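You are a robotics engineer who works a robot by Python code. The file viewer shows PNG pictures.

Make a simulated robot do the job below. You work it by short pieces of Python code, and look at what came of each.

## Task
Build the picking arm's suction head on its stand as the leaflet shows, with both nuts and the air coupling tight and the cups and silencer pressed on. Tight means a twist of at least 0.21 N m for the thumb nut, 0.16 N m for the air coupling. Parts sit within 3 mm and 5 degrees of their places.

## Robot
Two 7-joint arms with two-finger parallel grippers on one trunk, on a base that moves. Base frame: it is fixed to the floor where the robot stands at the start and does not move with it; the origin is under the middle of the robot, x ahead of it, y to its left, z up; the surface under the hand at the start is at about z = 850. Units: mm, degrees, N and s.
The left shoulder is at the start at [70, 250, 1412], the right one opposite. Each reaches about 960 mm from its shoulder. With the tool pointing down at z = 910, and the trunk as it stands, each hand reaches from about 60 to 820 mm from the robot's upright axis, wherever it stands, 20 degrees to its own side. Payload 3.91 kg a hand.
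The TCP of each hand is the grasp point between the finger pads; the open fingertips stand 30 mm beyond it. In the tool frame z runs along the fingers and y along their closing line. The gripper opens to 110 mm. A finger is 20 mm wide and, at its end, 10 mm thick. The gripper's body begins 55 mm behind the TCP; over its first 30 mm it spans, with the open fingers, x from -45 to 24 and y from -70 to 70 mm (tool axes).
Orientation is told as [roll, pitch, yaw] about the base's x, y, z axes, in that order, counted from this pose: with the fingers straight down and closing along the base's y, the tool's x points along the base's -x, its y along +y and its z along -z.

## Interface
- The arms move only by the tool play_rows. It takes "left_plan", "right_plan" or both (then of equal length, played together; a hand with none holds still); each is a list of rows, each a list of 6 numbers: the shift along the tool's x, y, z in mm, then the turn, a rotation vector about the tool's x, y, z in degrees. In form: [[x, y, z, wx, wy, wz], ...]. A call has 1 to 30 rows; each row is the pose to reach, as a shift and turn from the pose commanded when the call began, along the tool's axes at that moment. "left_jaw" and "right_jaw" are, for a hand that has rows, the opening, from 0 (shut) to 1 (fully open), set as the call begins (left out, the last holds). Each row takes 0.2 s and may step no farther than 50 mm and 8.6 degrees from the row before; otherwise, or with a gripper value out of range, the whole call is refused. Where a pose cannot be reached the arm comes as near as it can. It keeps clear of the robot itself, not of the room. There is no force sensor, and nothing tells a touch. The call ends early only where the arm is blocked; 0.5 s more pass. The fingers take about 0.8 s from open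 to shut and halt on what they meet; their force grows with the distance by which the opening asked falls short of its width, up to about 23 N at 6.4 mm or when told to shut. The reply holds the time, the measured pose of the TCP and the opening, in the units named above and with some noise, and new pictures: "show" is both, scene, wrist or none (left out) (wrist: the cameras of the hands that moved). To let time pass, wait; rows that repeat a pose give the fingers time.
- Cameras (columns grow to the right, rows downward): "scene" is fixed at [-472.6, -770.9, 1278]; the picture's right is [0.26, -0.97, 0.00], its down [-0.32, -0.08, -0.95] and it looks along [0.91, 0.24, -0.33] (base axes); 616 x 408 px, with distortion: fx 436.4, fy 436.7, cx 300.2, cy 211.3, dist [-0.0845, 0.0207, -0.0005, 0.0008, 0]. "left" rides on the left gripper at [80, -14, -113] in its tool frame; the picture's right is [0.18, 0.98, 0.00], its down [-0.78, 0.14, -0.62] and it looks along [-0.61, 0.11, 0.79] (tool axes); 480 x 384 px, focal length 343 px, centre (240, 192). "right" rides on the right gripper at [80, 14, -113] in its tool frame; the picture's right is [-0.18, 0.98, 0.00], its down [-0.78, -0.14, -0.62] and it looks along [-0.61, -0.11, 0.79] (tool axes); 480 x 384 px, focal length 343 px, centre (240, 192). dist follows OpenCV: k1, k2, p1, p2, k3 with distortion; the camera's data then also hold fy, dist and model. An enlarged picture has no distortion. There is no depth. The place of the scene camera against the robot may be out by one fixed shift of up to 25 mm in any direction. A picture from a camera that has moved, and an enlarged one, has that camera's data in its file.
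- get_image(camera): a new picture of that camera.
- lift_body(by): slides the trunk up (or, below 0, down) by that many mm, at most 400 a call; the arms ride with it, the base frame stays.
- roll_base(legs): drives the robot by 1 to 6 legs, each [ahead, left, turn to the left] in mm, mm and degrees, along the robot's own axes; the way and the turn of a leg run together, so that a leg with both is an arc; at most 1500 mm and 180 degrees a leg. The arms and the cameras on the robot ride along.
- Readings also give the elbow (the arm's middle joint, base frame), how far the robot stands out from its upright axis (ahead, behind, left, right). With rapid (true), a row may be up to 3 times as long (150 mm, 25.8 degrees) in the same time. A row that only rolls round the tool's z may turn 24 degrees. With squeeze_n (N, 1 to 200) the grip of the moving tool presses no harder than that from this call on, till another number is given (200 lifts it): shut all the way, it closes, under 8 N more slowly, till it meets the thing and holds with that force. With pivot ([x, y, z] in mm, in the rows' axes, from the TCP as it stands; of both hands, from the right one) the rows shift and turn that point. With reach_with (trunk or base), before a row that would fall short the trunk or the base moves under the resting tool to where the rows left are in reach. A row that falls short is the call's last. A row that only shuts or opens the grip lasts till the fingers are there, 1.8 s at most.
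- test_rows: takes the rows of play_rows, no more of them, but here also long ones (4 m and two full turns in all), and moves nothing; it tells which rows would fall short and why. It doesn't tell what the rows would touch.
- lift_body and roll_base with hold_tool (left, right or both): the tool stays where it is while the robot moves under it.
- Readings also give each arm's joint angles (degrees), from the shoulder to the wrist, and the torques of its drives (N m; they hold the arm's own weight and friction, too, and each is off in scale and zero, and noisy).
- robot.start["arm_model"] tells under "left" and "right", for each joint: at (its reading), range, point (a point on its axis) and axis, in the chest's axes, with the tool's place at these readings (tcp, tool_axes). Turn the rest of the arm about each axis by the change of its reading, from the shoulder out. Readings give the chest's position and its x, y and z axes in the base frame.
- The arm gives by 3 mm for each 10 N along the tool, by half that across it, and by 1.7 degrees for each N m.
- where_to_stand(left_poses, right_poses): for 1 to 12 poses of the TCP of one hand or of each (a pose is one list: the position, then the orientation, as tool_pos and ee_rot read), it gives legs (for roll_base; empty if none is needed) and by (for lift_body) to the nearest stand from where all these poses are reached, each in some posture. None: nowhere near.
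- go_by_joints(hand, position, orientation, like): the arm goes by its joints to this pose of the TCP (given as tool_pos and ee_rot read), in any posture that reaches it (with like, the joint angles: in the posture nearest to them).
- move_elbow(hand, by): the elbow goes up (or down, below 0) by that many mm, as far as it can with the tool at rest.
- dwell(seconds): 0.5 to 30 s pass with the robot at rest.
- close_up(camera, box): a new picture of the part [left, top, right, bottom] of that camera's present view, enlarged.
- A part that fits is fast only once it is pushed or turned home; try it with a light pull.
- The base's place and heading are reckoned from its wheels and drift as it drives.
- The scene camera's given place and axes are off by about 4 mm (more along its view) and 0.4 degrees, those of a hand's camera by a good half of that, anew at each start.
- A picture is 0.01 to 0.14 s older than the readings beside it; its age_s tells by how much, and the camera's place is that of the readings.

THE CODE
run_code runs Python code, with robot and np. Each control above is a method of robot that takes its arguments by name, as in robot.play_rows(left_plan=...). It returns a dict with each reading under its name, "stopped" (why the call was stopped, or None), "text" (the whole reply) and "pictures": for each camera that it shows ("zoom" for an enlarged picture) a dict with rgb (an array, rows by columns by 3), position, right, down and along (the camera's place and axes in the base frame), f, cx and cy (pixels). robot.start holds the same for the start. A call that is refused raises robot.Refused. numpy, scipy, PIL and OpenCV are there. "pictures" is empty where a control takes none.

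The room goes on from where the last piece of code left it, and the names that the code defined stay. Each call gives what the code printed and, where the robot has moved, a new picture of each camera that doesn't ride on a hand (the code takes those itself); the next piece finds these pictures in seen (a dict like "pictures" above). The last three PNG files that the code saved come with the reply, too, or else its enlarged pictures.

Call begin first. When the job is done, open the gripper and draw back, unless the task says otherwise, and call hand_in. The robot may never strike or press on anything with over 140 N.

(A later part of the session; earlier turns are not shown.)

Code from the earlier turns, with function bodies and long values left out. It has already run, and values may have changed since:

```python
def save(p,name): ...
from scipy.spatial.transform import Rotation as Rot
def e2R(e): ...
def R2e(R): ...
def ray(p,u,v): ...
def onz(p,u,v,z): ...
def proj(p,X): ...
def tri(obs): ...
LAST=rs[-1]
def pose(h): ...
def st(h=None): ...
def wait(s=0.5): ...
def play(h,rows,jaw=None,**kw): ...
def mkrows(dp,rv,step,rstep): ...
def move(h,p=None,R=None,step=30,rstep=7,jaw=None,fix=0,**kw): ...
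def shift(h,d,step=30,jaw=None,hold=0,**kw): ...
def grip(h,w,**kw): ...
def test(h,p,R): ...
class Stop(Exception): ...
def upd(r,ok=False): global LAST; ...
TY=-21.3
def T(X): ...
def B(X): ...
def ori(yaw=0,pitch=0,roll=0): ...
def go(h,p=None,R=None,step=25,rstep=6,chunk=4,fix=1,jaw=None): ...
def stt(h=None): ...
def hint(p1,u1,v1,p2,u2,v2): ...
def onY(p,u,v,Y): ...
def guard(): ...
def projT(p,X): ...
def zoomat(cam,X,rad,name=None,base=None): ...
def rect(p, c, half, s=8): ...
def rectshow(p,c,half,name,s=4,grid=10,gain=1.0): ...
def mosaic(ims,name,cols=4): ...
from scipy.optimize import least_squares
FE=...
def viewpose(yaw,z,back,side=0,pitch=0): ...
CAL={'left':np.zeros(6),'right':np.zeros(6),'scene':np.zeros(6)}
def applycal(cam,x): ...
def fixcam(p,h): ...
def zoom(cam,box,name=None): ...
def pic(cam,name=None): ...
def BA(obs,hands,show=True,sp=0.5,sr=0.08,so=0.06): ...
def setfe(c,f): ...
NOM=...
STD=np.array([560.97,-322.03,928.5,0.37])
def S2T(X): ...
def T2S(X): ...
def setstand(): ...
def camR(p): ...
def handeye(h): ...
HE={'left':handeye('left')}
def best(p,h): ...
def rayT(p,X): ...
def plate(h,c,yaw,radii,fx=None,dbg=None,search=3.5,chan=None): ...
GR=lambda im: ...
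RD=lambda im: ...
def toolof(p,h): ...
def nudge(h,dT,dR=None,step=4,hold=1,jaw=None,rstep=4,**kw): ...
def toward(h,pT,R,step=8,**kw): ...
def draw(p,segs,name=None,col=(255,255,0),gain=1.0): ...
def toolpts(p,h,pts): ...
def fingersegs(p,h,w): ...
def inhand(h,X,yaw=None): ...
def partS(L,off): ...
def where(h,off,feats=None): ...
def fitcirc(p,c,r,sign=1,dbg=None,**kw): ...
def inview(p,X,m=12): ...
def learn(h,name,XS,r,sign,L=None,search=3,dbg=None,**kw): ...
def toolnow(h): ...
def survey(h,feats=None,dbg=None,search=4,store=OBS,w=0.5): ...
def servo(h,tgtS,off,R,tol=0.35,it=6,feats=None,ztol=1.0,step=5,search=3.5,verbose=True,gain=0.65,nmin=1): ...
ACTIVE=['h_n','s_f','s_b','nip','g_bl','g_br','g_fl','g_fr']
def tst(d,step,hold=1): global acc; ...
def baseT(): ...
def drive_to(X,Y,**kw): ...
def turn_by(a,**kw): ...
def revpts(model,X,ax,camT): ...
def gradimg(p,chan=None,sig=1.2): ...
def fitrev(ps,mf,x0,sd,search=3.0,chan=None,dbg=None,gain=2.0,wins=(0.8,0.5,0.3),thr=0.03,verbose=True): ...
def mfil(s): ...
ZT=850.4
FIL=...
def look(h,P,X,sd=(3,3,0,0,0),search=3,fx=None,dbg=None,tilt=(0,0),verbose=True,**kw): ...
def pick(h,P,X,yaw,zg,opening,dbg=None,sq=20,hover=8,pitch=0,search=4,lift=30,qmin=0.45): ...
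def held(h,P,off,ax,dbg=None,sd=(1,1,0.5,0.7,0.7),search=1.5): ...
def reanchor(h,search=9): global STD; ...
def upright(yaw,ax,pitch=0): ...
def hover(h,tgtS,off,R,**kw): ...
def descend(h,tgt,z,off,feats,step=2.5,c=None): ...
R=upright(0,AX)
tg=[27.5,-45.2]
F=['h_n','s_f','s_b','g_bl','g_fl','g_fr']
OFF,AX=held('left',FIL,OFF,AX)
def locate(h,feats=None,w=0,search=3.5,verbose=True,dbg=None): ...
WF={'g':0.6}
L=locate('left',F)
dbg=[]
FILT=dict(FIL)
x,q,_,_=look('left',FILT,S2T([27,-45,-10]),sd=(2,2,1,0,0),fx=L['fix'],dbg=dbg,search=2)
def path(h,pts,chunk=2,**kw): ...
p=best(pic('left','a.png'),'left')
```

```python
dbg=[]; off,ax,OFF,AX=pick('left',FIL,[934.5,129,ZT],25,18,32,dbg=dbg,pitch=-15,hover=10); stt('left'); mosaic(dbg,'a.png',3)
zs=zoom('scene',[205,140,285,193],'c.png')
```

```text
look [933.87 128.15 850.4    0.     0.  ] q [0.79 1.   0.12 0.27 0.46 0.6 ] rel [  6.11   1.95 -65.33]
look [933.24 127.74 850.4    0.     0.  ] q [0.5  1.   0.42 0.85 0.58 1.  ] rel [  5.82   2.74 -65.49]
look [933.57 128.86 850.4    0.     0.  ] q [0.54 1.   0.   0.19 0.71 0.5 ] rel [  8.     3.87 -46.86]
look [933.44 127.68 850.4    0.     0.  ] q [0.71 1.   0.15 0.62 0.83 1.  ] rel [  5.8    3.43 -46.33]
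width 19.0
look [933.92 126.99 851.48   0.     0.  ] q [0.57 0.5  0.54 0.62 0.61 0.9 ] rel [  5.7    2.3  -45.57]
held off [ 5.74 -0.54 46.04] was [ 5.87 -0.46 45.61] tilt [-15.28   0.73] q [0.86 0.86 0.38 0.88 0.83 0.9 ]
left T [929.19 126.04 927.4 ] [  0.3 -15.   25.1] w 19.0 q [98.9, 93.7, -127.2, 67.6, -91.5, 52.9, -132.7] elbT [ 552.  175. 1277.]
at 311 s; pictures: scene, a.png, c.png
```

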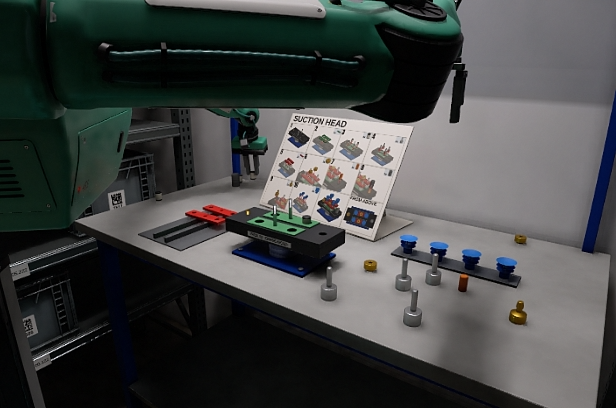

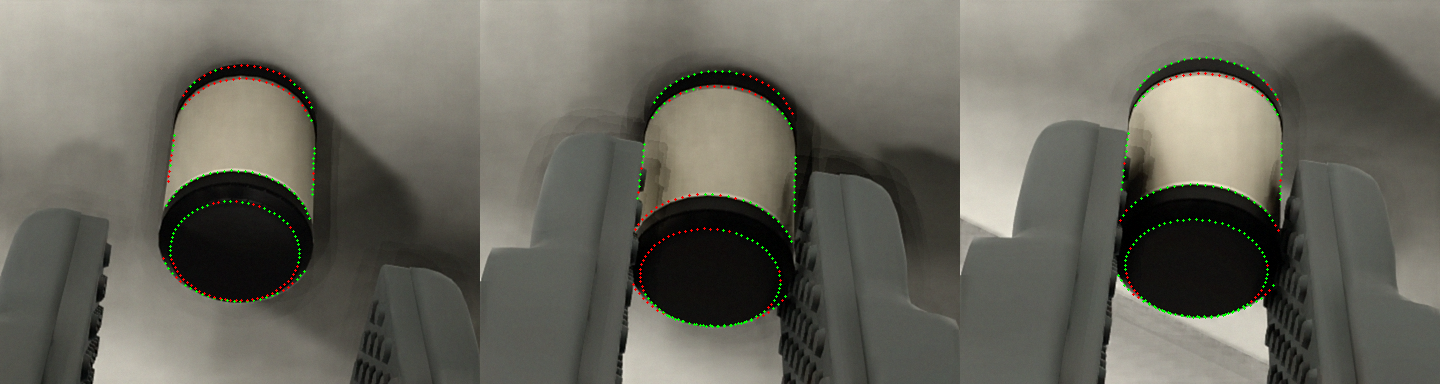

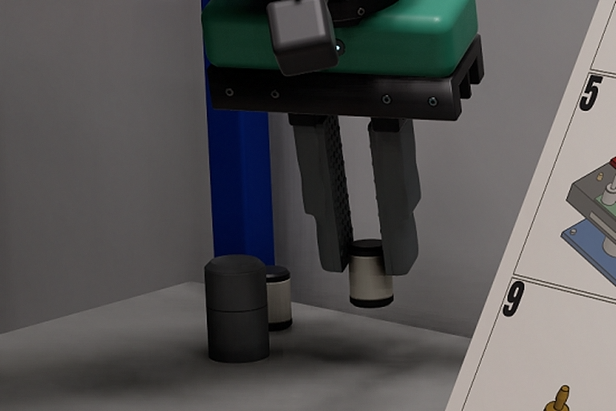

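```python
FIL['m']=lambda s:[('c',9.85,26.4,(110,250),1),('c',9.8,24.0,(-70,70),1),('c',9.75,4.0,(-65,65),-1),('c',9.8,1.5,(-65,65),1),('c',8.3,27.9,(-180,180),0),('s',9.72,6,16,0)]
def clean(off,ax,y=-0.2):
    off=off.copy(); ax=ax.copy(); off[1]=y; ax[1]=0; return off,ax/np.linalg.norm(ax)
path('left',[(840,100,1020,30,-15),(730,-50,1060,20,-15),(630,-220,1060,5,-15)])
upd(robot.move_elbow(hand='left',by=120)); stt('left')
OFF,AX=held('left',FIL,OFF,AX); OFF,AX=clean(OFF,AX)
R=upright(0,AX,-15); tg=[27.4,44.9]
hover('left',tg+[70],OFF,R,chunk=3); hover('left',tg+[14],OFF,R); stt('left')
F=['h_n','s_f','s_b','nip','g_fl','g_fr']
L=servo('left',tg+[5.5],OFF,R,feats=F,tol=0.5,it=4)
zoomat('left',S2T(tg+[8]),22,'a.png')
L,c=descend('left',tg,-3,OFF,F,c=L['c'])
o2,a2=held('left',FIL,OFF,AX)
zoomat('left',S2T(tg+[8]),22,'b.png');
```

```text
(840, 100, 1020, 30, -15) elb [ 463.  236. 1266.] q [98.0, 110.0, -107.0, 94.0, -106.0, 73.0, -118.0]
(730, -50, 1060, 20, -15) elb [ 463.  235. 1273.] q [100.0, 110.0, -107.0, 123.0, -112.0, 83.0, -101.0]
(630, -220, 1060, 5, -15) elb [ 584.  141. 1302.] q [97.0, 87.0, -109.0, 137.0, -114.0, 84.0, -79.0]
left T [ 633.15 -221.33 1059.  ] [  0.2 -14.9   5.4] w 19.0 q [96.8, 87.2, -110.0, 136.6, -114.4, 83.6, -78.5] elbT [ 584.  139. 1308.]
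held off [ 5.59 -0.55 46.12] was [ 5.74 -0.54 46.04] tilt [-14.81   0.71] q [0.96 0.82 1.   1.   0.75 0.7 ]
left T [ 581.65 -268.45  990.  ] [  0.  -15.1   1.2] w 19.0 q [85.4, 74.3, -113.2, 137.3, -126.4, 78.8, -64.6] elbT [ 631.   70. 1293.]
 part [27.12 45.95 15.61] rot err [-0.05  0.11  0.12] ['s_f', 'nip'] maxerr 0.01
 part [27.09 44.7   5.14] rot err [0.02 0.08 0.2 ] ['s_f', 'nip'] maxerr 0.01
 at [27.15 45.28 -2.15] rot [ -0.03 -15.1   -0.16] ['s_f', 's_b', 'nip'] err 0.05 read-true [ 0.48 -1.09 -0.84]
held off [ 5.43 -0.53 46.32] was [ 5.59 -0.2  46.12] tilt [-14.67   0.7 ] q [1.   0.93 0.23 0.15 0.81 0.7 ]
at 326 s; pictures: scene, a.png, b.png
```

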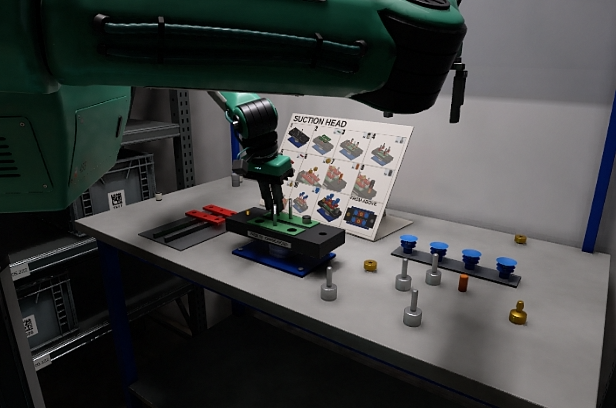

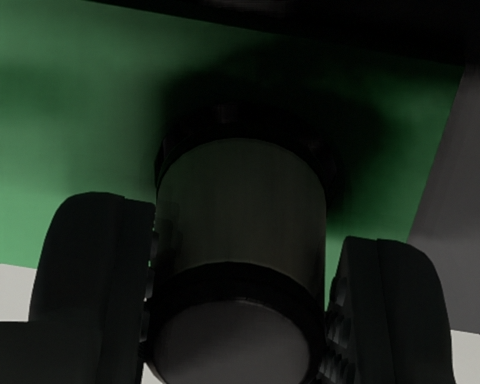

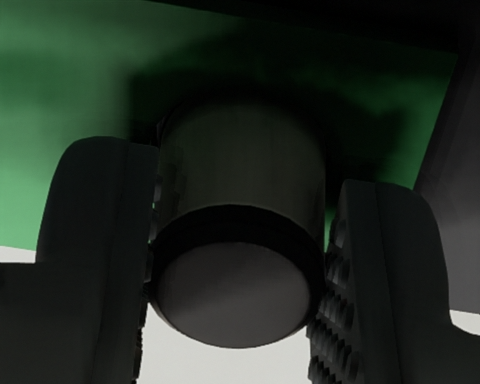

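```python
FILT['m']=lambda s:[('c',9.85,26.4,(110,250),1),('c',9.8,24.0,(-70,70),1),('c',8.3,27.9,(-180,180),0),('s',9.72,15,23,0)]
L,c=descend('left',[27.1,45],-9.3,OFF,F,c=c)
grip('left',25); wait(0.5)
nudge('left',[0,0,30],step=6)
L=locate('left',F); dbg=[]
x,q,_,_=look('left',FILT,S2T([27,45,-10]),sd=(2,2,1,0,0),fx=L['fix'],dbg=dbg,search=2); print(T2S(x[:3]))
nudge('left',[0,0,50],step=15)
zs=zoom('scene',[250,180,340,240],'c.png')
path('left',[(640,-200,1050,10,-10),(730,-50,1050,30,-15),(820,100,1020,35,-15),(885,175,960,35,-15)],jaw=0.45)
pS1=best(zoomat('left',[912,194,872],34),'left'); dbg.append(np.clip(pS1['rgb']*2.5,0,255).astype(np.uint8)); mosaic(dbg,'a.png')
zs=zoom('scene',[215,160,275,200],'b.png')
```

```text
at [27.21 45.41 -8.77] rot [ -0.04 -15.12  -0.18] ['s_f', 'nip', 'g_fl'] err 0.05 read-true [ 0.83 -0.33 -1.41]
loc left ['s_f', 'nip'] maxerr 0.00 toolS [20.6  46.15 65.23] rot [ -0.02 -15.03  -0.2 ] true-read [ 0.45  0.89 -0.47]
look [ 587.77 -268.25  919.56    0.      0.  ] q [0.82 0.93 0.42 0.9 ] rel [  6.51  -0.89 -74.17]
[27.1  45.12 -8.94]
(640, -200, 1050, 10, -10) elb [ 569.  157. 1307.] q [90.0, 90.0, -104.0, 133.0, -110.0, 82.0, -80.0]
(730, -50, 1050, 30, -15) elb [ 474.  232. 1308.] q [87.0, 107.0, -99.0, 122.0, -111.0, 79.0, -88.0]
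(820, 100, 1020, 35, -15) elb [ 459.  238. 1307.] q [84.0, 110.0, -100.0, 98.0, -105.0, 68.0, -109.0]
(885, 175, 960, 35, -15) elb [ 506.  210. 1299.] q [82.0, 102.0, -109.0, 74.0, -94.0, 56.0, -124.0]
at 342 s; pictures: scene, c.png, a.png, b.png
```

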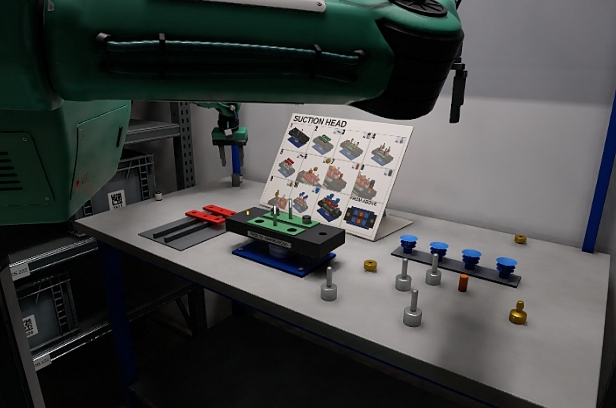

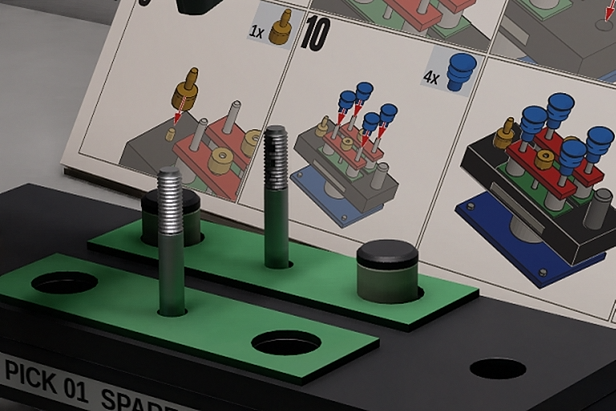

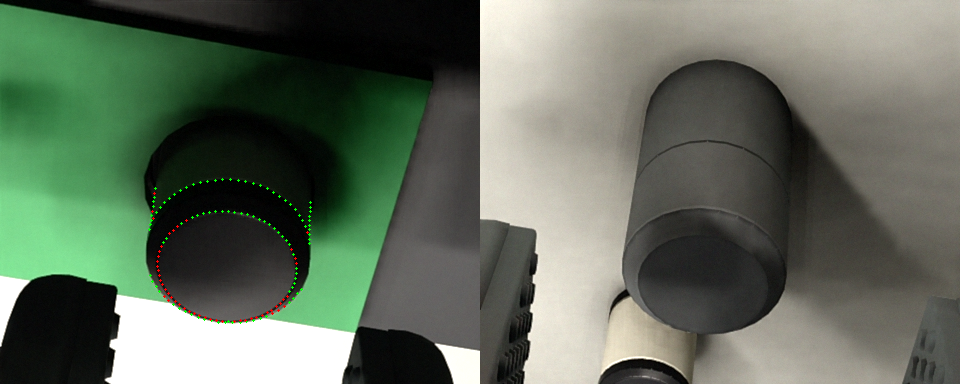

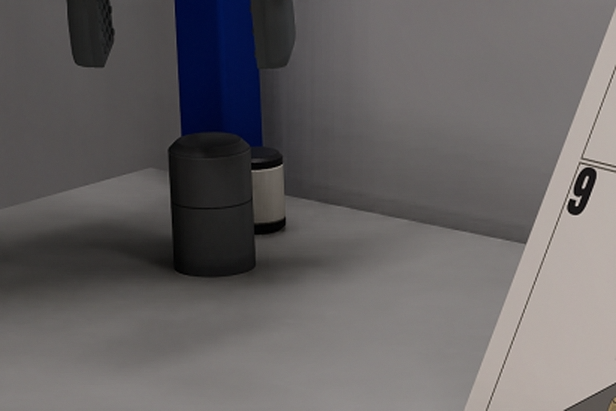

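```python
def msil(s):
    r,H,zs_,rt,zc=s
    return [('c',r,0.2,(-70,70),1),('c',r,zs_+0.15,(-70,70),-1),('c',r,zc,(-70,70),0),('c',rt,H,(-180,180),0),('s',r,3,zc-2,1)]
dbg=[]; x,q=fitrev(pS1,msil,[912,194,ZT,0,0,13.5,45,22,10.5,42],[3,3,0,0,0,1,3,3,1,3],dbg=dbg,wins=(2,1.2,0.8,0.5,0.3),gain=3); mosaic(dbg,'a.png')
```

```text
fit [913.25 193.17 850.4    0.     0.    13.86  44.77  24.59  10.87  41.83] q [0.96 0.86 0.79 0.78 0.75]
at 342 s; pictures: a.png
```

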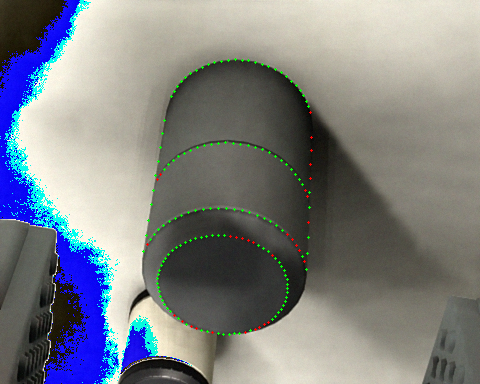

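```python
SIL=dict(m=lambda s:msil([13.9,44.8,24.6,10.9,41.85]),H=45,r=14,view=30)
dbg=[]; off,ax,OFF,AX=pick('left',SIL,x[:3],35,25,42,dbg=dbg,pitch=-15,hover=10,lift=40); mosaic(dbg,'a.png',3)
path('left',[(840,120,1000,35,-15),(730,-30,1000,25,-15),(690,-150,990,10,-15)])
def putdown(h,P,XY,yaw,pitch,off,ax,opening):
    R=upright(yaw,ax,pitch)
    go(h,B([XY[0],XY[1],ZT+12])-R@off,R,chunk=3,fix=0)
    tp,tR=toolnow(h); foot=tp+T(tR@off); nudge(h,[0,0,ZT+0.3-foot[2]],R@tR.T,step=3)
    tp,tR=toolnow(h); foot=tp+T(tR@off); print('foot',foot)
    if foot[2]>ZT+1.2: nudge(h,[0,0,ZT+0.2-foot[2]])
    grip(h,opening); wait(0.5)
    nudge(h,[0,0,40],step=8)
    return look(h,P,[foot[0],foot[1],ZT])[0][:3]
SILPOS=putdown('left',SIL,[695,-150],10,-15,OFF,AX,40); stt('left'); pic('left','b.png');
```

```text
look [913.   194.18 850.4    0.     0.  ] q [0.96 0.93 0.21 0.64 0.5 ] rel [  5.44   3.45 -83.92]
look [913.66 194.21 850.4    0.     0.  ] q [1.   0.86 0.64 0.78 0.6 ] rel [  5.93   4.86 -53.84]
width 26.4
look [912.7  192.12 851.15   0.     0.  ] q [0.82 0.54 0.18 0.58 0.6 ] rel [  6.42   4.06 -53.41]
held off [ 6.5  -0.42 53.94] was [ 6.42 -0.41 53.57] tilt [-15.37   0.31] q [0.61 0.71 0.75 0.86 0.6 ]
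(840, 120, 1000, 35, -15) elb [ 477.  231. 1311.] q [79.0, 108.0, -99.0, 91.0, -102.0, 64.0, -112.0]
(730, -30, 1000, 25, -15) elb [ 472.  233. 1314.] q [76.0, 108.0, -96.0, 120.0, -112.0, 70.0, -92.0]
(690, -150, 990, 10, -15) elb [ 544.  181. 1289.] q [72.0, 96.0, -94.0, 128.0, -118.0, 73.0, -87.0]
foot [ 695.52 -150.47  850.77]
look [ 695.39 -149.4   850.4     0.      0.  ] q [0.54 0.71 0.57 0.42 1.  ] rel [  9.2    1.85 -93.75]
left T [ 685.95 -150.83  943.9 ] [  0.6 -15.6  11.2] w 40.6 q [66.6, 92.2, -95.4, 125.6, -124.1, 68.4, -81.0] elbT [ 561.  166. 1285.]
at 361 s; pictures: scene, a.png, b.png
```

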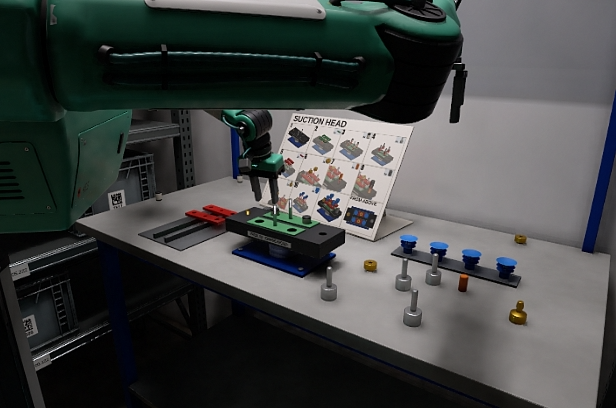

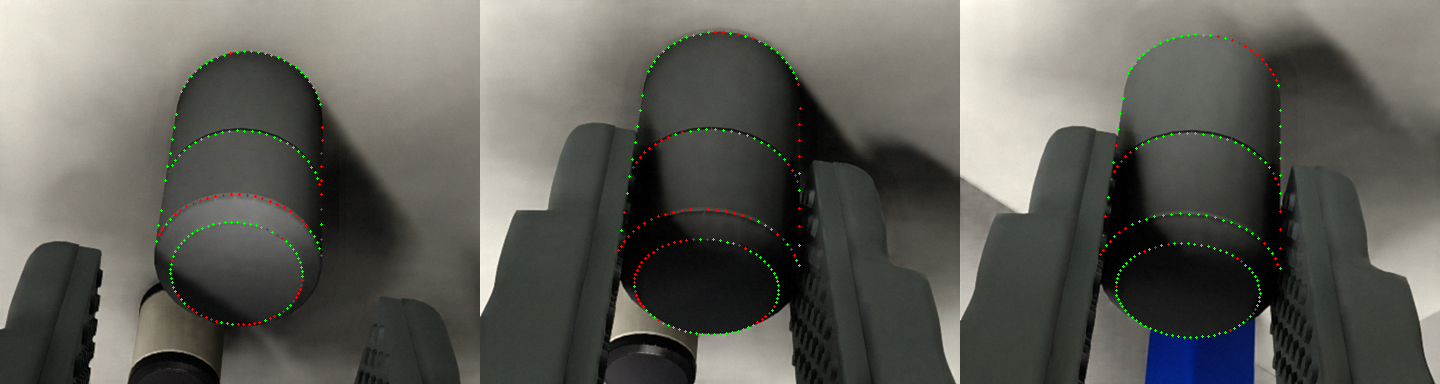

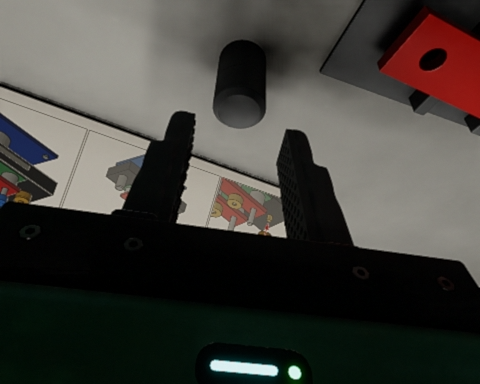

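```python
nudge('left',[0,0,50],step=15)
path('left',[(740,-30,1020,20,-15),(840,120,1000,20,-20),(920,200,940,15,-22)],jaw=32/110)
print(test('left',B([948,216,896]),ori(15,-22)))
dbg=[]; off,ax,OFF,AX=pick('left',FIL,[958,219,ZT],15,18.5,32,dbg=dbg,pitch=-22,hover=10); stt('left'); mosaic(dbg,'a.png',3)
zs=zoom('scene',[195,140,285,200],'c.png')
```

```text
(740, -30, 1020, 20, -15) elb [ 469.  232. 1321.] q [69.0, 110.0, -87.0, 120.0, -108.0, 68.0, -100.0]
(840, 120, 1000, 20, -20) elb [ 459.  237. 1326.] q [68.0, 111.0, -92.0, 95.0, -102.0, 54.0, -124.0]
(920, 200, 940, 15, -22) elb [ 519.  201. 1294.] q [66.0, 100.0, -101.0, 67.0, -83.0, 41.0, -151.0]
every row is in reach
look [958.04 217.63 850.4    0.     0.  ] q [0.89 0.93 0.62 0.54 0.71 0.95] rel [ 11.57   2.5  -65.99]
look [958.18 217.38 850.4    0.     0.  ] q [0.36 0.82 0.92 0.23 0.83 0.85] rel [  9.98   3.99 -47.4 ]
look [957.78 217.52 850.4    0.     0.  ] q [0.46 0.89 1.   0.38 0.86 0.7 ] rel [ 10.46   2.39 -46.27]
width 18.7
look [956.83 217.19 850.96   0.     0.  ] q [0.43 0.86 1.   0.42 0.88 0.5 ] rel [ 10.19   2.35 -46.29]
held off [ 7.52 -0.26 46.84] was [ 7.5  -0.24 46.86] tilt [-21.27   0.02] q [0.39 0.86 1.   1.   0.82 0.65]
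left T [946.71 213.8  926.9 ] [  0.1 -21.9  14.7] w 18.7 q [65.3, 95.0, -102.3, 57.8, -75.0, 39.7, -159.4] elbT [ 549.  183. 1283.]
at 379 s; pictures: scene, a.png, c.png
```

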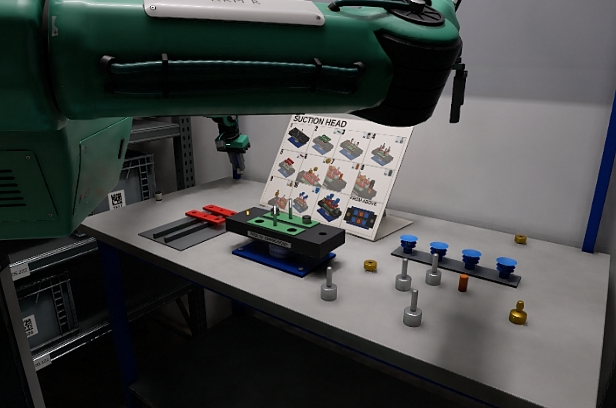

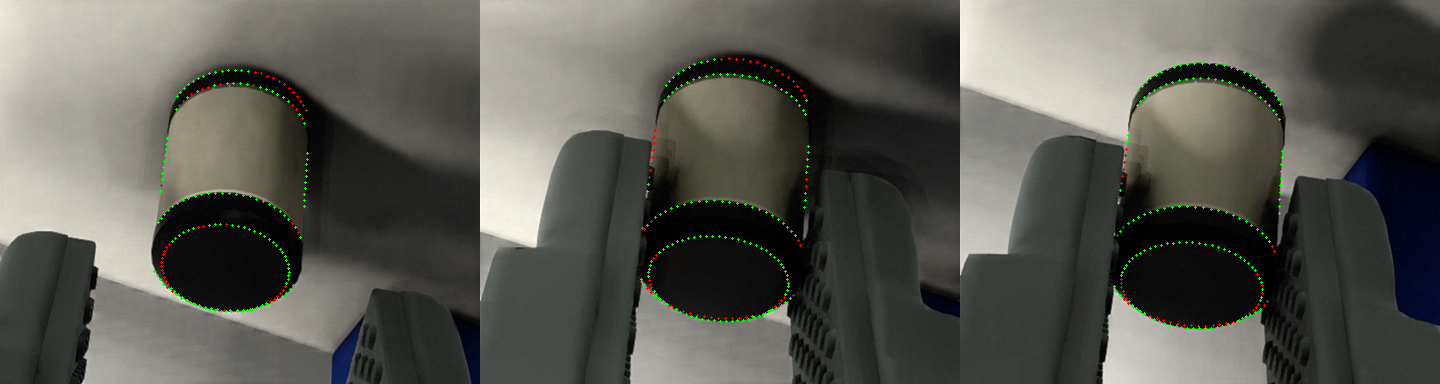

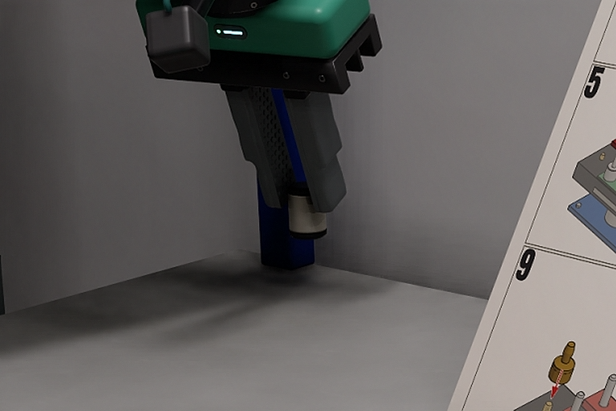

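```python
path('left',[(850,120,1010,20,-22),(740,-40,1060,15,-22),(640,-220,1060,5,-22)])
OFF,AX=held('left',FIL,OFF,AX)
R=upright(0,AX,-22); tg=[-27,-45]
hover('left',[0,-45,75],OFF,R,chunk=3); stt('left'); hover('left',tg+[60],OFF,R); hover('left',tg+[14],OFF,R); stt('left')
F=['h_n','s_f','s_b','nip','g_fl']
L=servo('left',tg+[5.5],OFF,R,feats=F,tol=0.5,it=4,nmin=2)
zoomat('left',S2T(tg+[8]),22,'a.png')
L,c=descend('left',tg,-3,OFF,F,c=L['c'])
o2,a2=held('left',FIL,OFF,AX)
zoomat('left',S2T(tg+[8]),22,'b.png');
```

```text
(850, 120, 1010, 20, -22) elb [ 462.  232. 1320.] q [70.0, 110.0, -92.0, 95.0, -104.0, 55.0, -123.0]
(740, -40, 1060, 15, -22) elb [ 457.  234. 1324.] q [71.0, 111.0, -83.0, 125.0, -113.0, 71.0, -101.0]
(640, -220, 1060, 5, -22) elb [ 583.  141. 1264.] q [67.0, 88.0, -74.0, 139.0, -117.0, 91.0, -79.0]
held off [ 7.48 -0.24 47.02] was [ 7.52 -0.26 46.84] tilt [-21.2    0.01] q [0.54 0.86 1.   1.   0.82 0.7 ]
left T [ 549.9  -356.61 1049.7 ] [  0.  -21.6   1.2] w 18.7 q [71.6, 57.1, -78.2, 138.4, -117.9, 107.0, -58.2] elbT [ 666.  -39. 1201.]
left T [ 525.4  -359.83  989.3 ] [  0.1 -21.6   1.2] w 18.7 q [68.2, 54.1, -87.3, 138.3, -126.8, 103.1, -52.6] elbT [ 667.  -59. 1178.]
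 part [-26.52 -44.79  14.83] rot err [-0.11 -0.11 -0.13] ['h_n', 's_f', 'g_fl'] maxerr 0.12
 part [-25.95 -44.92   6.01] rot err [-0.01 -0.26 -0.16] ['h_n', 'g_fl'] maxerr 0.02
 part [-27.46 -44.86   5.31] rot err [-0.04 -0.22 -0.14] ['h_n', 'g_fl'] maxerr 0.02
 at [-27.17 -45.51  -2.47] rot [  0.21 -21.56   0.09] ['h_n', 'g_fl'] err 0.02 read-true [ 0.9   0.09 -0.31]
held off [ 7.   -0.22 47.34] was [ 7.48 -0.24 47.02] tilt [-20.47   0.06] q [0.29 0.93 0.27 0.27 0.81 0.7 ]
at 397 s; pictures: scene, a.png, b.png
```

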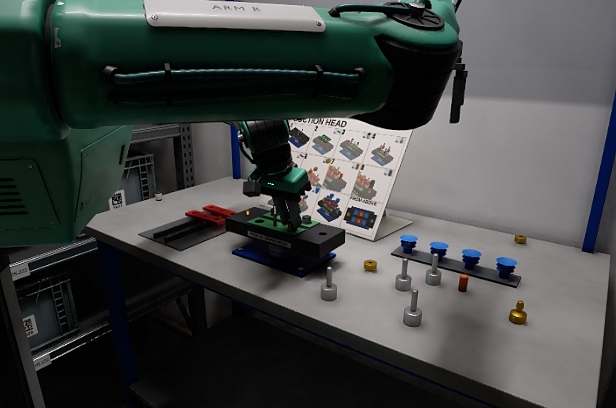

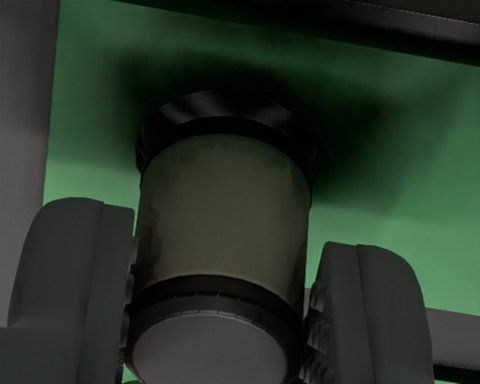

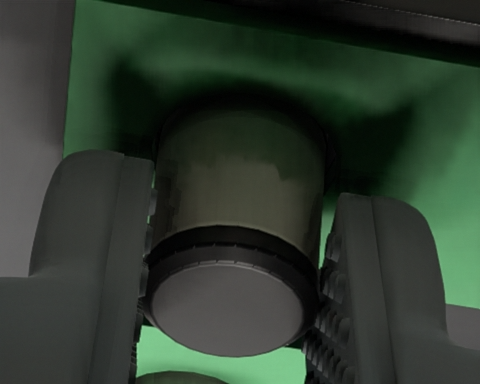

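```python
L,c=descend('left',[-27,-45],-9.0,OFF,F,c=c)
grip('left',25); wait(0.5)
nudge('left',[0,0,30],step=6)
L=locate('left',F); dbg=[]
x,q,_,_=look('left',FILT,S2T([-27,-45,-10]),sd=(2,2,1,0,0),fx=L['fix'],dbg=dbg,search=2); print(T2S(x[:3]))
nudge('left',[0,0,50],step=15)
zs=zoom('scene',[250,180,340,240],'c.png')
path('left',[(620,-240,1060,15,-10)],jaw=32/110)
upd(robot.move_elbow(hand='left',by=170)); stt('left')
LIM=268
path('left',[(700,-60,1040,45,-10),(690,100,1000,65,-10)])
upd(robot.move_elbow(hand='left',by=80)); stt('left')
path('left',[(650,230,960,70,-10)])
p=best(pic('left','a.png'),'left'); rectshow(p,[650,290,ZT],(90,110),'b.png',s=3.5,grid=20,gain=1.5)
```

```text
at [-27.02 -44.99  -9.07] rot [  0.14 -21.35   0.13] ['h_n', 's_f', 'g_fl'] err 0.08 read-true [ 1.24 -0.78 -0.35]
loc left ['h_n', 's_f', 'g_fl'] maxerr 0.06 toolS [-37.61 -45.59  67.98] rot [  0.07 -21.95   0.2 ] true-read [-0.29  0.39 -0.02]
look [ 535.94 -360.01  918.76    0.      0.  ] q [0.46 0.93 0.79 0.85] rel [ 10.91   0.32 -77.72]
[-26.7  -45.51  -9.74]
(620, -240, 1060, 15, -10) elb [ 600.  120. 1263.] q [75.0, 84.0, -79.0, 135.0, -104.0, 92.0, -70.0]
left T [ 621.22 -241.11 1060.5 ] [  0.  -10.1  14.9] w 32.1 q [138.4, 79.3, -146.2, 135.1, -99.9, 82.2, -67.6] elbT [ 600.  113. 1323.]
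(700, -60, 1040, 45, -10) elb [ 469.  229. 1208.] q [115.0, 110.0, -115.0, 125.0, -107.0, 96.0, -76.0]
(690, 100, 1000, 65, -10) elb [ 356.  263. 1175.] q [112.0, 128.0, -111.0, 116.0, -113.0, 94.0, -81.0]
left T [689.4   99.63 999.  ] [ 0.  -9.8 64.9] w 32.1 q [92.5, 124.3, -103.3, 116.3, -106.1, 82.5, -76.9] elbT [ 367.  273. 1252.]
Traceback (most recent call last):
  File "code64", line 14, in <module>
    path('left',[(650,230,960,70,-10)])
    ~~~~^^^^^^^^^^^^^^^^^^^^^^^^^^^^^^^
  File "code56", line 4, in path
    go(h,B(p_[:3]),ori(*p_[3:]),chunk=chunk,fix=0,**kw); kw.pop('jaw',None)
    ~~^^^^^^^^^^^^^^^^^^^^^^^^^^^^^^^^^^^^^^^^^^^^^^^^^
  File "code12", line 21, in go
    guard()
    ~~~~~^^
  File "code20", line 5, in guard
    if l[1]>LIM: raise Stop('left elbow near rack %s'%l)
                 ^^^^^^^^^^^^^^^^^^^^^^^^^^^^^^^^^^^^^^^
Stop: left elbow near rack [ 336.61  278.82 1255.4 ]
at 417 s; pictures: scene, c.png
```

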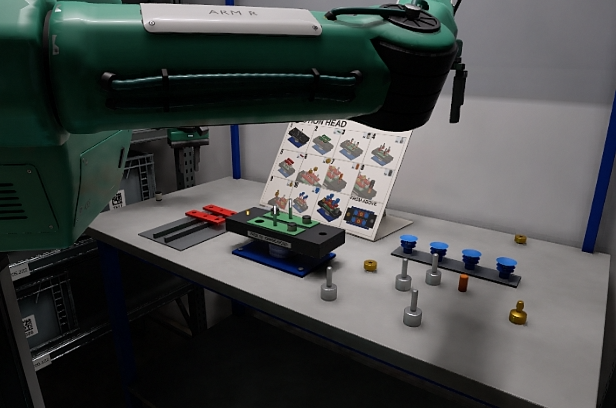

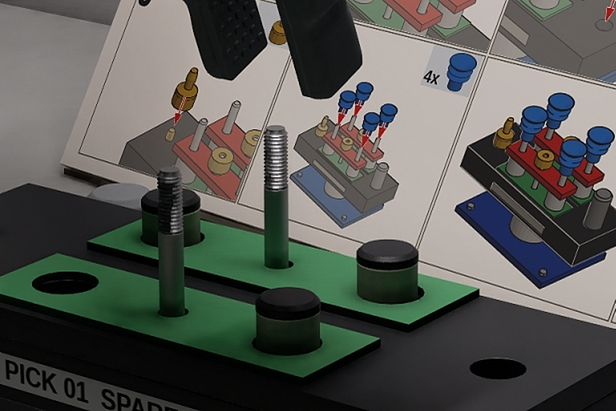

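```python
stt('left'); b=baseT()
drive_to(b[0]-5,b[1]-45,hold_tool='right'); stt(); print(baseT())
path('left',[(660,170,980,70,-10),(648,240,950,70,-10)])
p=best(pic('left','a.png'),'left'); rectshow(p,[650,290,ZT],(90,110),'b.png',s=3.5,grid=20,gain=1.5)
```

```text
left T [675.9  143.63 984.9 ] [ 0.  -9.6 66.7] w 32.1 q [90.8, 128.5, -104.4, 113.9, -106.1, 78.9, -81.0] elbT [ 337.  279. 1255.]
left T [670.37  97.79 984.8 ] [ 0.  -9.6 66.7] w 32.1 q [90.8, 128.6, -104.4, 113.9, -106.1, 78.9, -81.0] elbT [ 330.  230. 1255.]
right T [ 601.43 -592.29 1200.2 ] [0.  0.5 0.3] w 110.0 q [87.7, -12.4, -63.2, 60.1, 73.6, -112.5, 24.2] elbT [ 274. -717. 1258.]
[  50.28 -298.53  -44.  ]
(660, 170, 980, 70, -10) elb [ 304.  236. 1266.] q [89.0, 133.0, -104.0, 107.0, -104.0, 75.0, -88.0]
(648, 240, 950, 70, -10) elb [ 287.  235. 1265.] q [88.0, 135.0, -109.0, 99.0, -103.0, 68.0, -98.0]
at 421 s; pictures: scene, a.png, b.png
```

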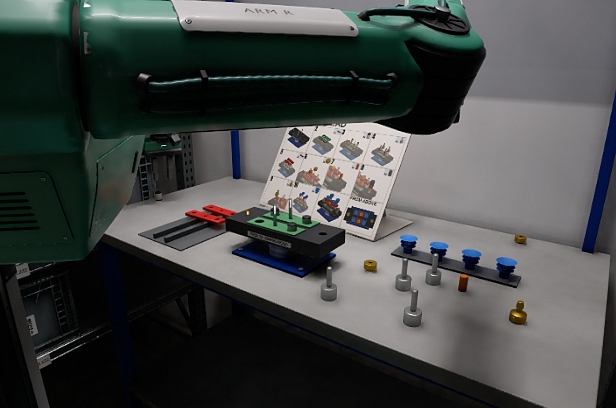

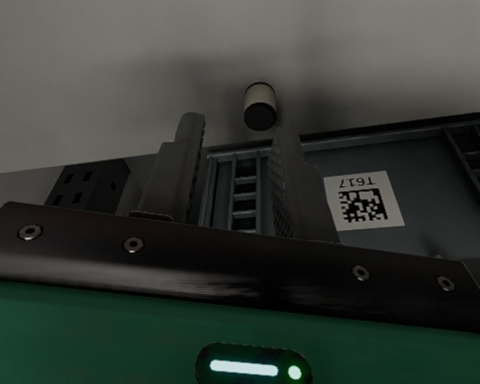

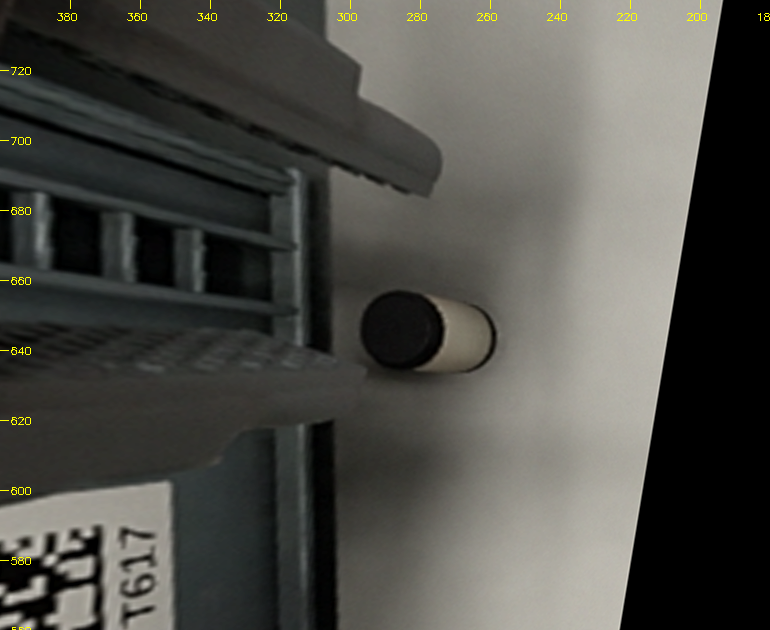

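```python
dbg=[]; off,ax,OFF,AX=pick('left',FIL,[643.5,267,ZT],70,17.5,32,dbg=dbg,pitch=-10,hover=10); stt('left'); mosaic(dbg,'a.png',3)
path('left',[(680,100,1000,55,-10),(690,-80,1060,30,-10),(610,-230,1060,10,-10)])
go('left',*viewpose(0,1060,30,20,-10),chunk=2,fix=0); stt('left')
ACTIVE=['h_n','s_f','s_b','nip','g_fl']
pic('left','b.png'); reanchor('left',search=7)
```

```text
look [642.94 266.72 850.4    0.     0.  ] q [1.   1.   1.   1.   0.19 1.  ] rel [  0.58   5.14 -66.93]
look [643.56 267.13 850.4    0.     0.  ] q [0.93 0.93 1.   1.   0.44 1.  ] rel [  1.97   5.28 -47.08]
width 18.7
look [642.68 267.28 850.13   0.     0.  ] q [0.93 0.79 1.   1.   0.42 0.9 ] rel [  2.14   5.15 -47.4 ]
held off [ 2.33 -0.28 47.53] was [ 2.43 -0.24 47.66] tilt [-9.07  0.13] q [0.82 0.82 1.   0.96 0.5  0.85]
left T [639.84 261.7  927.4 ] [ 0.1 -9.6 69.8] w 18.7 q [93.1, 136.4, -112.0, 95.2, -104.3, 67.9, -102.4] elbT [ 277.  236. 1243.]
(680, 100, 1000, 55, -10) elb [ 332.  234. 1268.] q [88.0, 129.0, -101.0, 114.0, -104.0, 77.0, -93.0]
(690, -80, 1060, 30, -10) elb [ 436.  200. 1278.] q [85.0, 113.0, -89.0, 126.0, -101.0, 85.0, -93.0]
(610, -230, 1060, 10, -10) elb [ 540.  133. 1269.] q [81.0, 95.0, -84.0, 139.0, -102.0, 89.0, -81.0]
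left T [ 565.3  -271.39 1061.8 ] [  0.  -10.    4.7] w 18.6 q [79.9, 87.2, -82.8, 144.3, -102.5, 91.5, -74.1] elbT [ 579.   93. 1259.]
STD [ 561.64 -315.28  928.5     1.13] z seen 928.3136432835468 ['s_b', 'nip'] err 0.01
at 438 s; pictures: scene, a.png, b.png
```

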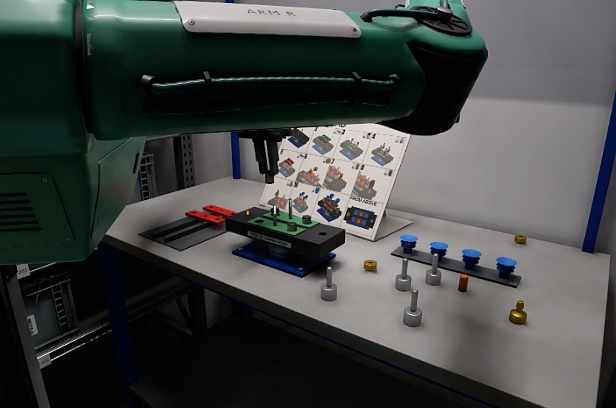

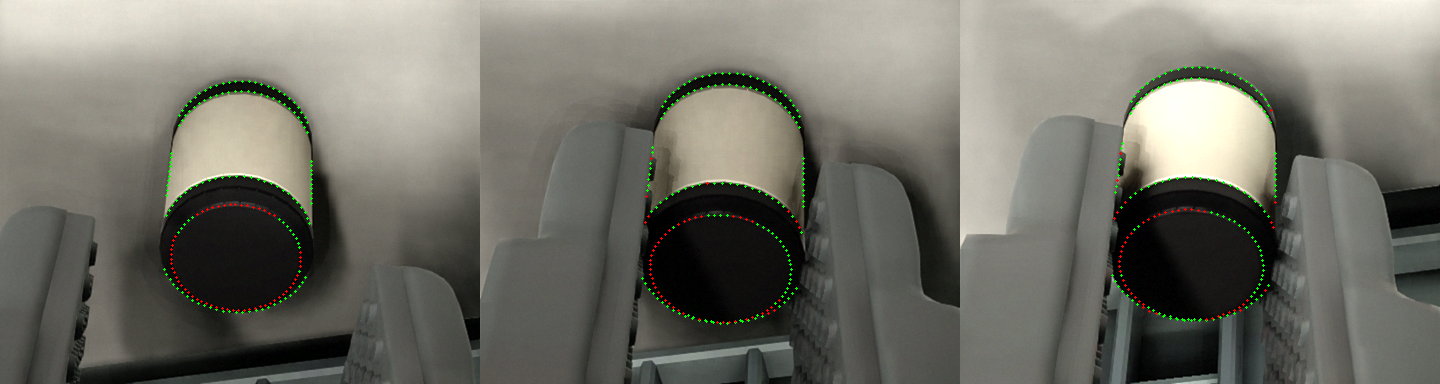

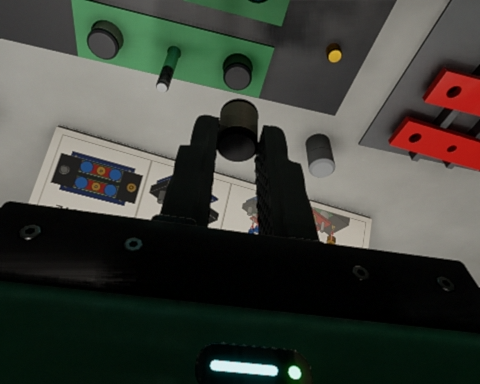

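```python
upd(robot.lift_body(by=120,hold_tool='both')); stt(); guard()
for i in range(2):
    turn_by(15,hold_tool='both'); stt(); print(baseT()); guard()
go('left',*viewpose(0,1060,50,20,-10),chunk=2,fix=0); stt('left')
pic('left','b.png'); reanchor('left',search=9)
```

```text
left T [ 565.39 -271.36 1061.5 ] [  0.1 -10.    4.7] w 18.6 q [70.2, 83.2, -98.2, 139.4, -123.2, 77.6, -69.1] elbT [ 595.   76. 1361.]
right T [ 602.04 -592.48 1199.9 ] [0.  0.5 0.3] w 110.0 q [77.5, -10.0, -69.2, 64.1, 68.3, -104.8, 24.6] elbT [ 264. -730. 1307.]
left T [ 565.34 -272.88 1060.2 ] [  0.1 -10.    4.3] w 18.6 q [74.1, 61.1, -96.4, 130.4, -119.2, 82.5, -73.3] elbT [ 577.   87. 1321.]
right T [ 599.51 -595.61 1201.4 ] [-0.1  0.2  0.2] w 110.0 q [73.7, 10.3, -64.6, 82.0, 69.9, -109.1, 35.0] elbT [ 296. -782. 1279.]
[  50.74 -296.42  -29.7 ]
left T [ 565.34 -279.21 1060.7 ] [ -0.1 -10.    3.8] w 18.6 q [75.3, 40.8, -94.9, 119.3, -117.1, 84.5, -80.1] elbT [ 541.   89. 1300.]
right T [ 594.87 -601.61 1200.9 ] [-0.1  0.2 -0.3] w 110.0 q [68.4, 30.8, -58.3, 97.3, 72.9, -111.6, 43.4] elbT [ 326. -824. 1266.]
[  50.45 -293.2   -14.8 ]
left T [ 509.26 -300.   1059.4 ] [  0.  -10.    0.1] w 18.6 q [73.8, 36.9, -96.2, 125.2, -119.7, 87.3, -74.3] elbT [ 549.   62. 1288.]
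STD [ 560.89 -321.64  928.5     0.45] z seen 927.8546339302264 ['h_n', 's_f', 'nip'] err 0.01
at 448 s; pictures: scene, b.png
```

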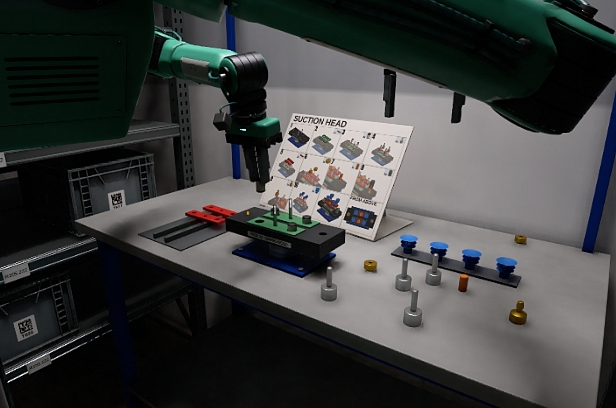

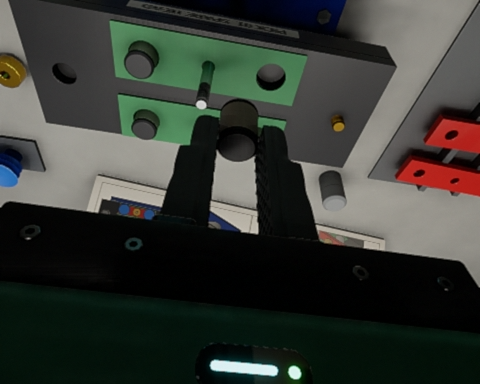

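```python
L=locate('left',['h_n','s_f','nip']); cg,_=learn('left','g_fl',NOM['g_fl'][:3],10.76,1,L)
OFF,AX=held('left',FIL,OFF,AX)
R=upright(0,AX,-10); tg=list((cg[:2]+[-27,45])/2)
hover('left',tg+[60],OFF,R); hover('left',tg+[14],OFF,R); stt('left')
F=['h_n','s_f','s_b','nip']
L=servo('left',tg+[5.5],OFF,R,feats=F,tol=0.5,it=4,nmin=2)
zoomat('left',S2T(tg+[8]),22,'a.png')
L,c=descend('left',tg,-3,OFF,F,c=L['c'])
o2,a2=held('left',FIL,OFF,AX)
zoomat('left',S2T(tg+[8]),22,'b.png');
```

```text
loc left ['h_n', 's_f', 'nip'] maxerr 0.01 toolS [-51.94  21.98 130.83] rot [-0.02 -9.94 -0.36] true-read [-0.54 -0.2  -0.07]
g_fl [-26.9   44.68   3.  ] r 10.75 q 0.99
held off [ 3.77 -0.38 48.6 ] was [ 2.33 -0.28 47.53] tilt [-8.88 -0.02] q [0.   0.93 1.   1.   0.54 0.75]
left T [ 530.03 -276.45  991.9 ] [ 0.  -8.7  0.6] w 18.6 q [68.4, 39.6, -99.5, 119.1, -125.3, 80.1, -79.1] elbT [ 528.   83. 1262.]
 part [-28.45  43.44  14.12] rot err [-0.04 -0.23 -0.15] ['s_f', 'nip'] maxerr 0.01
 part [-27.91  44.99   5.91] rot err [-0.05 -0.26 -0.13] ['s_f', 'nip'] maxerr 0.00
 part [-26.93  44.88   5.34] rot err [-0.01 -0.26 -0.09] ['s_f', 'nip'] maxerr 0.01
 at [-26.63  45.55  -2.67] rot [-0.07 -8.61  0.16] ['s_f', 'nip'] err 0.01 read-true [1.85 1.05 0.25]
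held off [ 3.72 -0.34 48.43] was [ 3.77 -0.38 48.6 ] tilt [-9.4   0.11] q [0.04 0.64 0.   0.35 0.38 0.95]
at 452 s; pictures: scene, a.png, b.png
```

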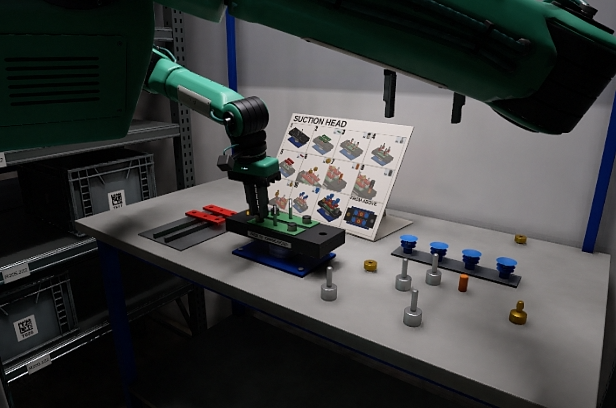

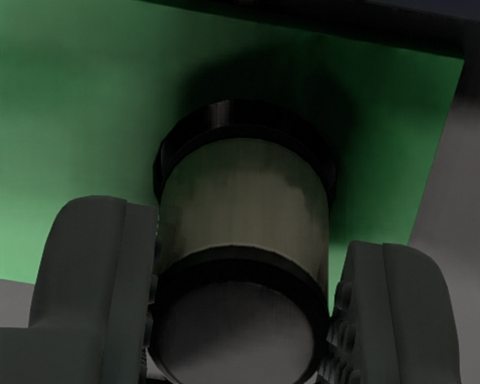

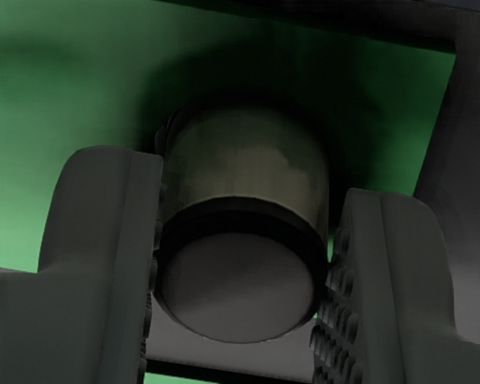

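```python
L,c=descend('left',[-27,45],-9.5,OFF,F,c=c)
grip('left',25); wait(0.5)
nudge('left',[0,0,60],step=8)
go('left',*viewpose(0,1045,15,10),fix=0,jaw=1)
ACTIVE=['h_n','s_f','s_b','nip']
L=locate('left'); dbg=[]; FP={}
for k,xy in dict(fl=(-27,45),fr=(-27,-45),bl=(27,45),br=(27,-45)).items():
    x,q,_,_=look('left',FILT,S2T(list(xy)+[-10]),sd=(2,2,1,0,0),fx=L['fix'],dbg=dbg,search=2,verbose=False); FP[k]=T2S(x[:3]); print(k,FP[k],q)
mosaic(dbg,'a.png',2); pic('left','b.png')
zs=zoom('scene',[240,180,330,240],'c.png')
```

```text
at [-26.84  44.92  -6.8 ] rot [ 0.02 -9.06  0.23] ['s_f', 'nip'] err 0.01 read-true [-1.2   0.34  0.01]
loc left ['h_n', 's_f', 's_b', 'nip'] maxerr 0.01 toolS [-19.06   9.79 118.11] rot [ 0.47 -0.2  -0.13] true-read [-1.01 -0.7   1.01]
fl [-26.93  45.    -9.47] [0.93 1.   1.   0.55]
fr [-26.58 -45.45  -9.68] [0.71 0.96 1.   0.55]
bl [27.7  45.2  -9.75] [0.93 0.96 0.82 0.7 ]
br [ 27.46 -44.29  -9.68] [0.86 0.93 0.92 0.55]
at 457 s; pictures: scene, a.png, b.png, c.png
```

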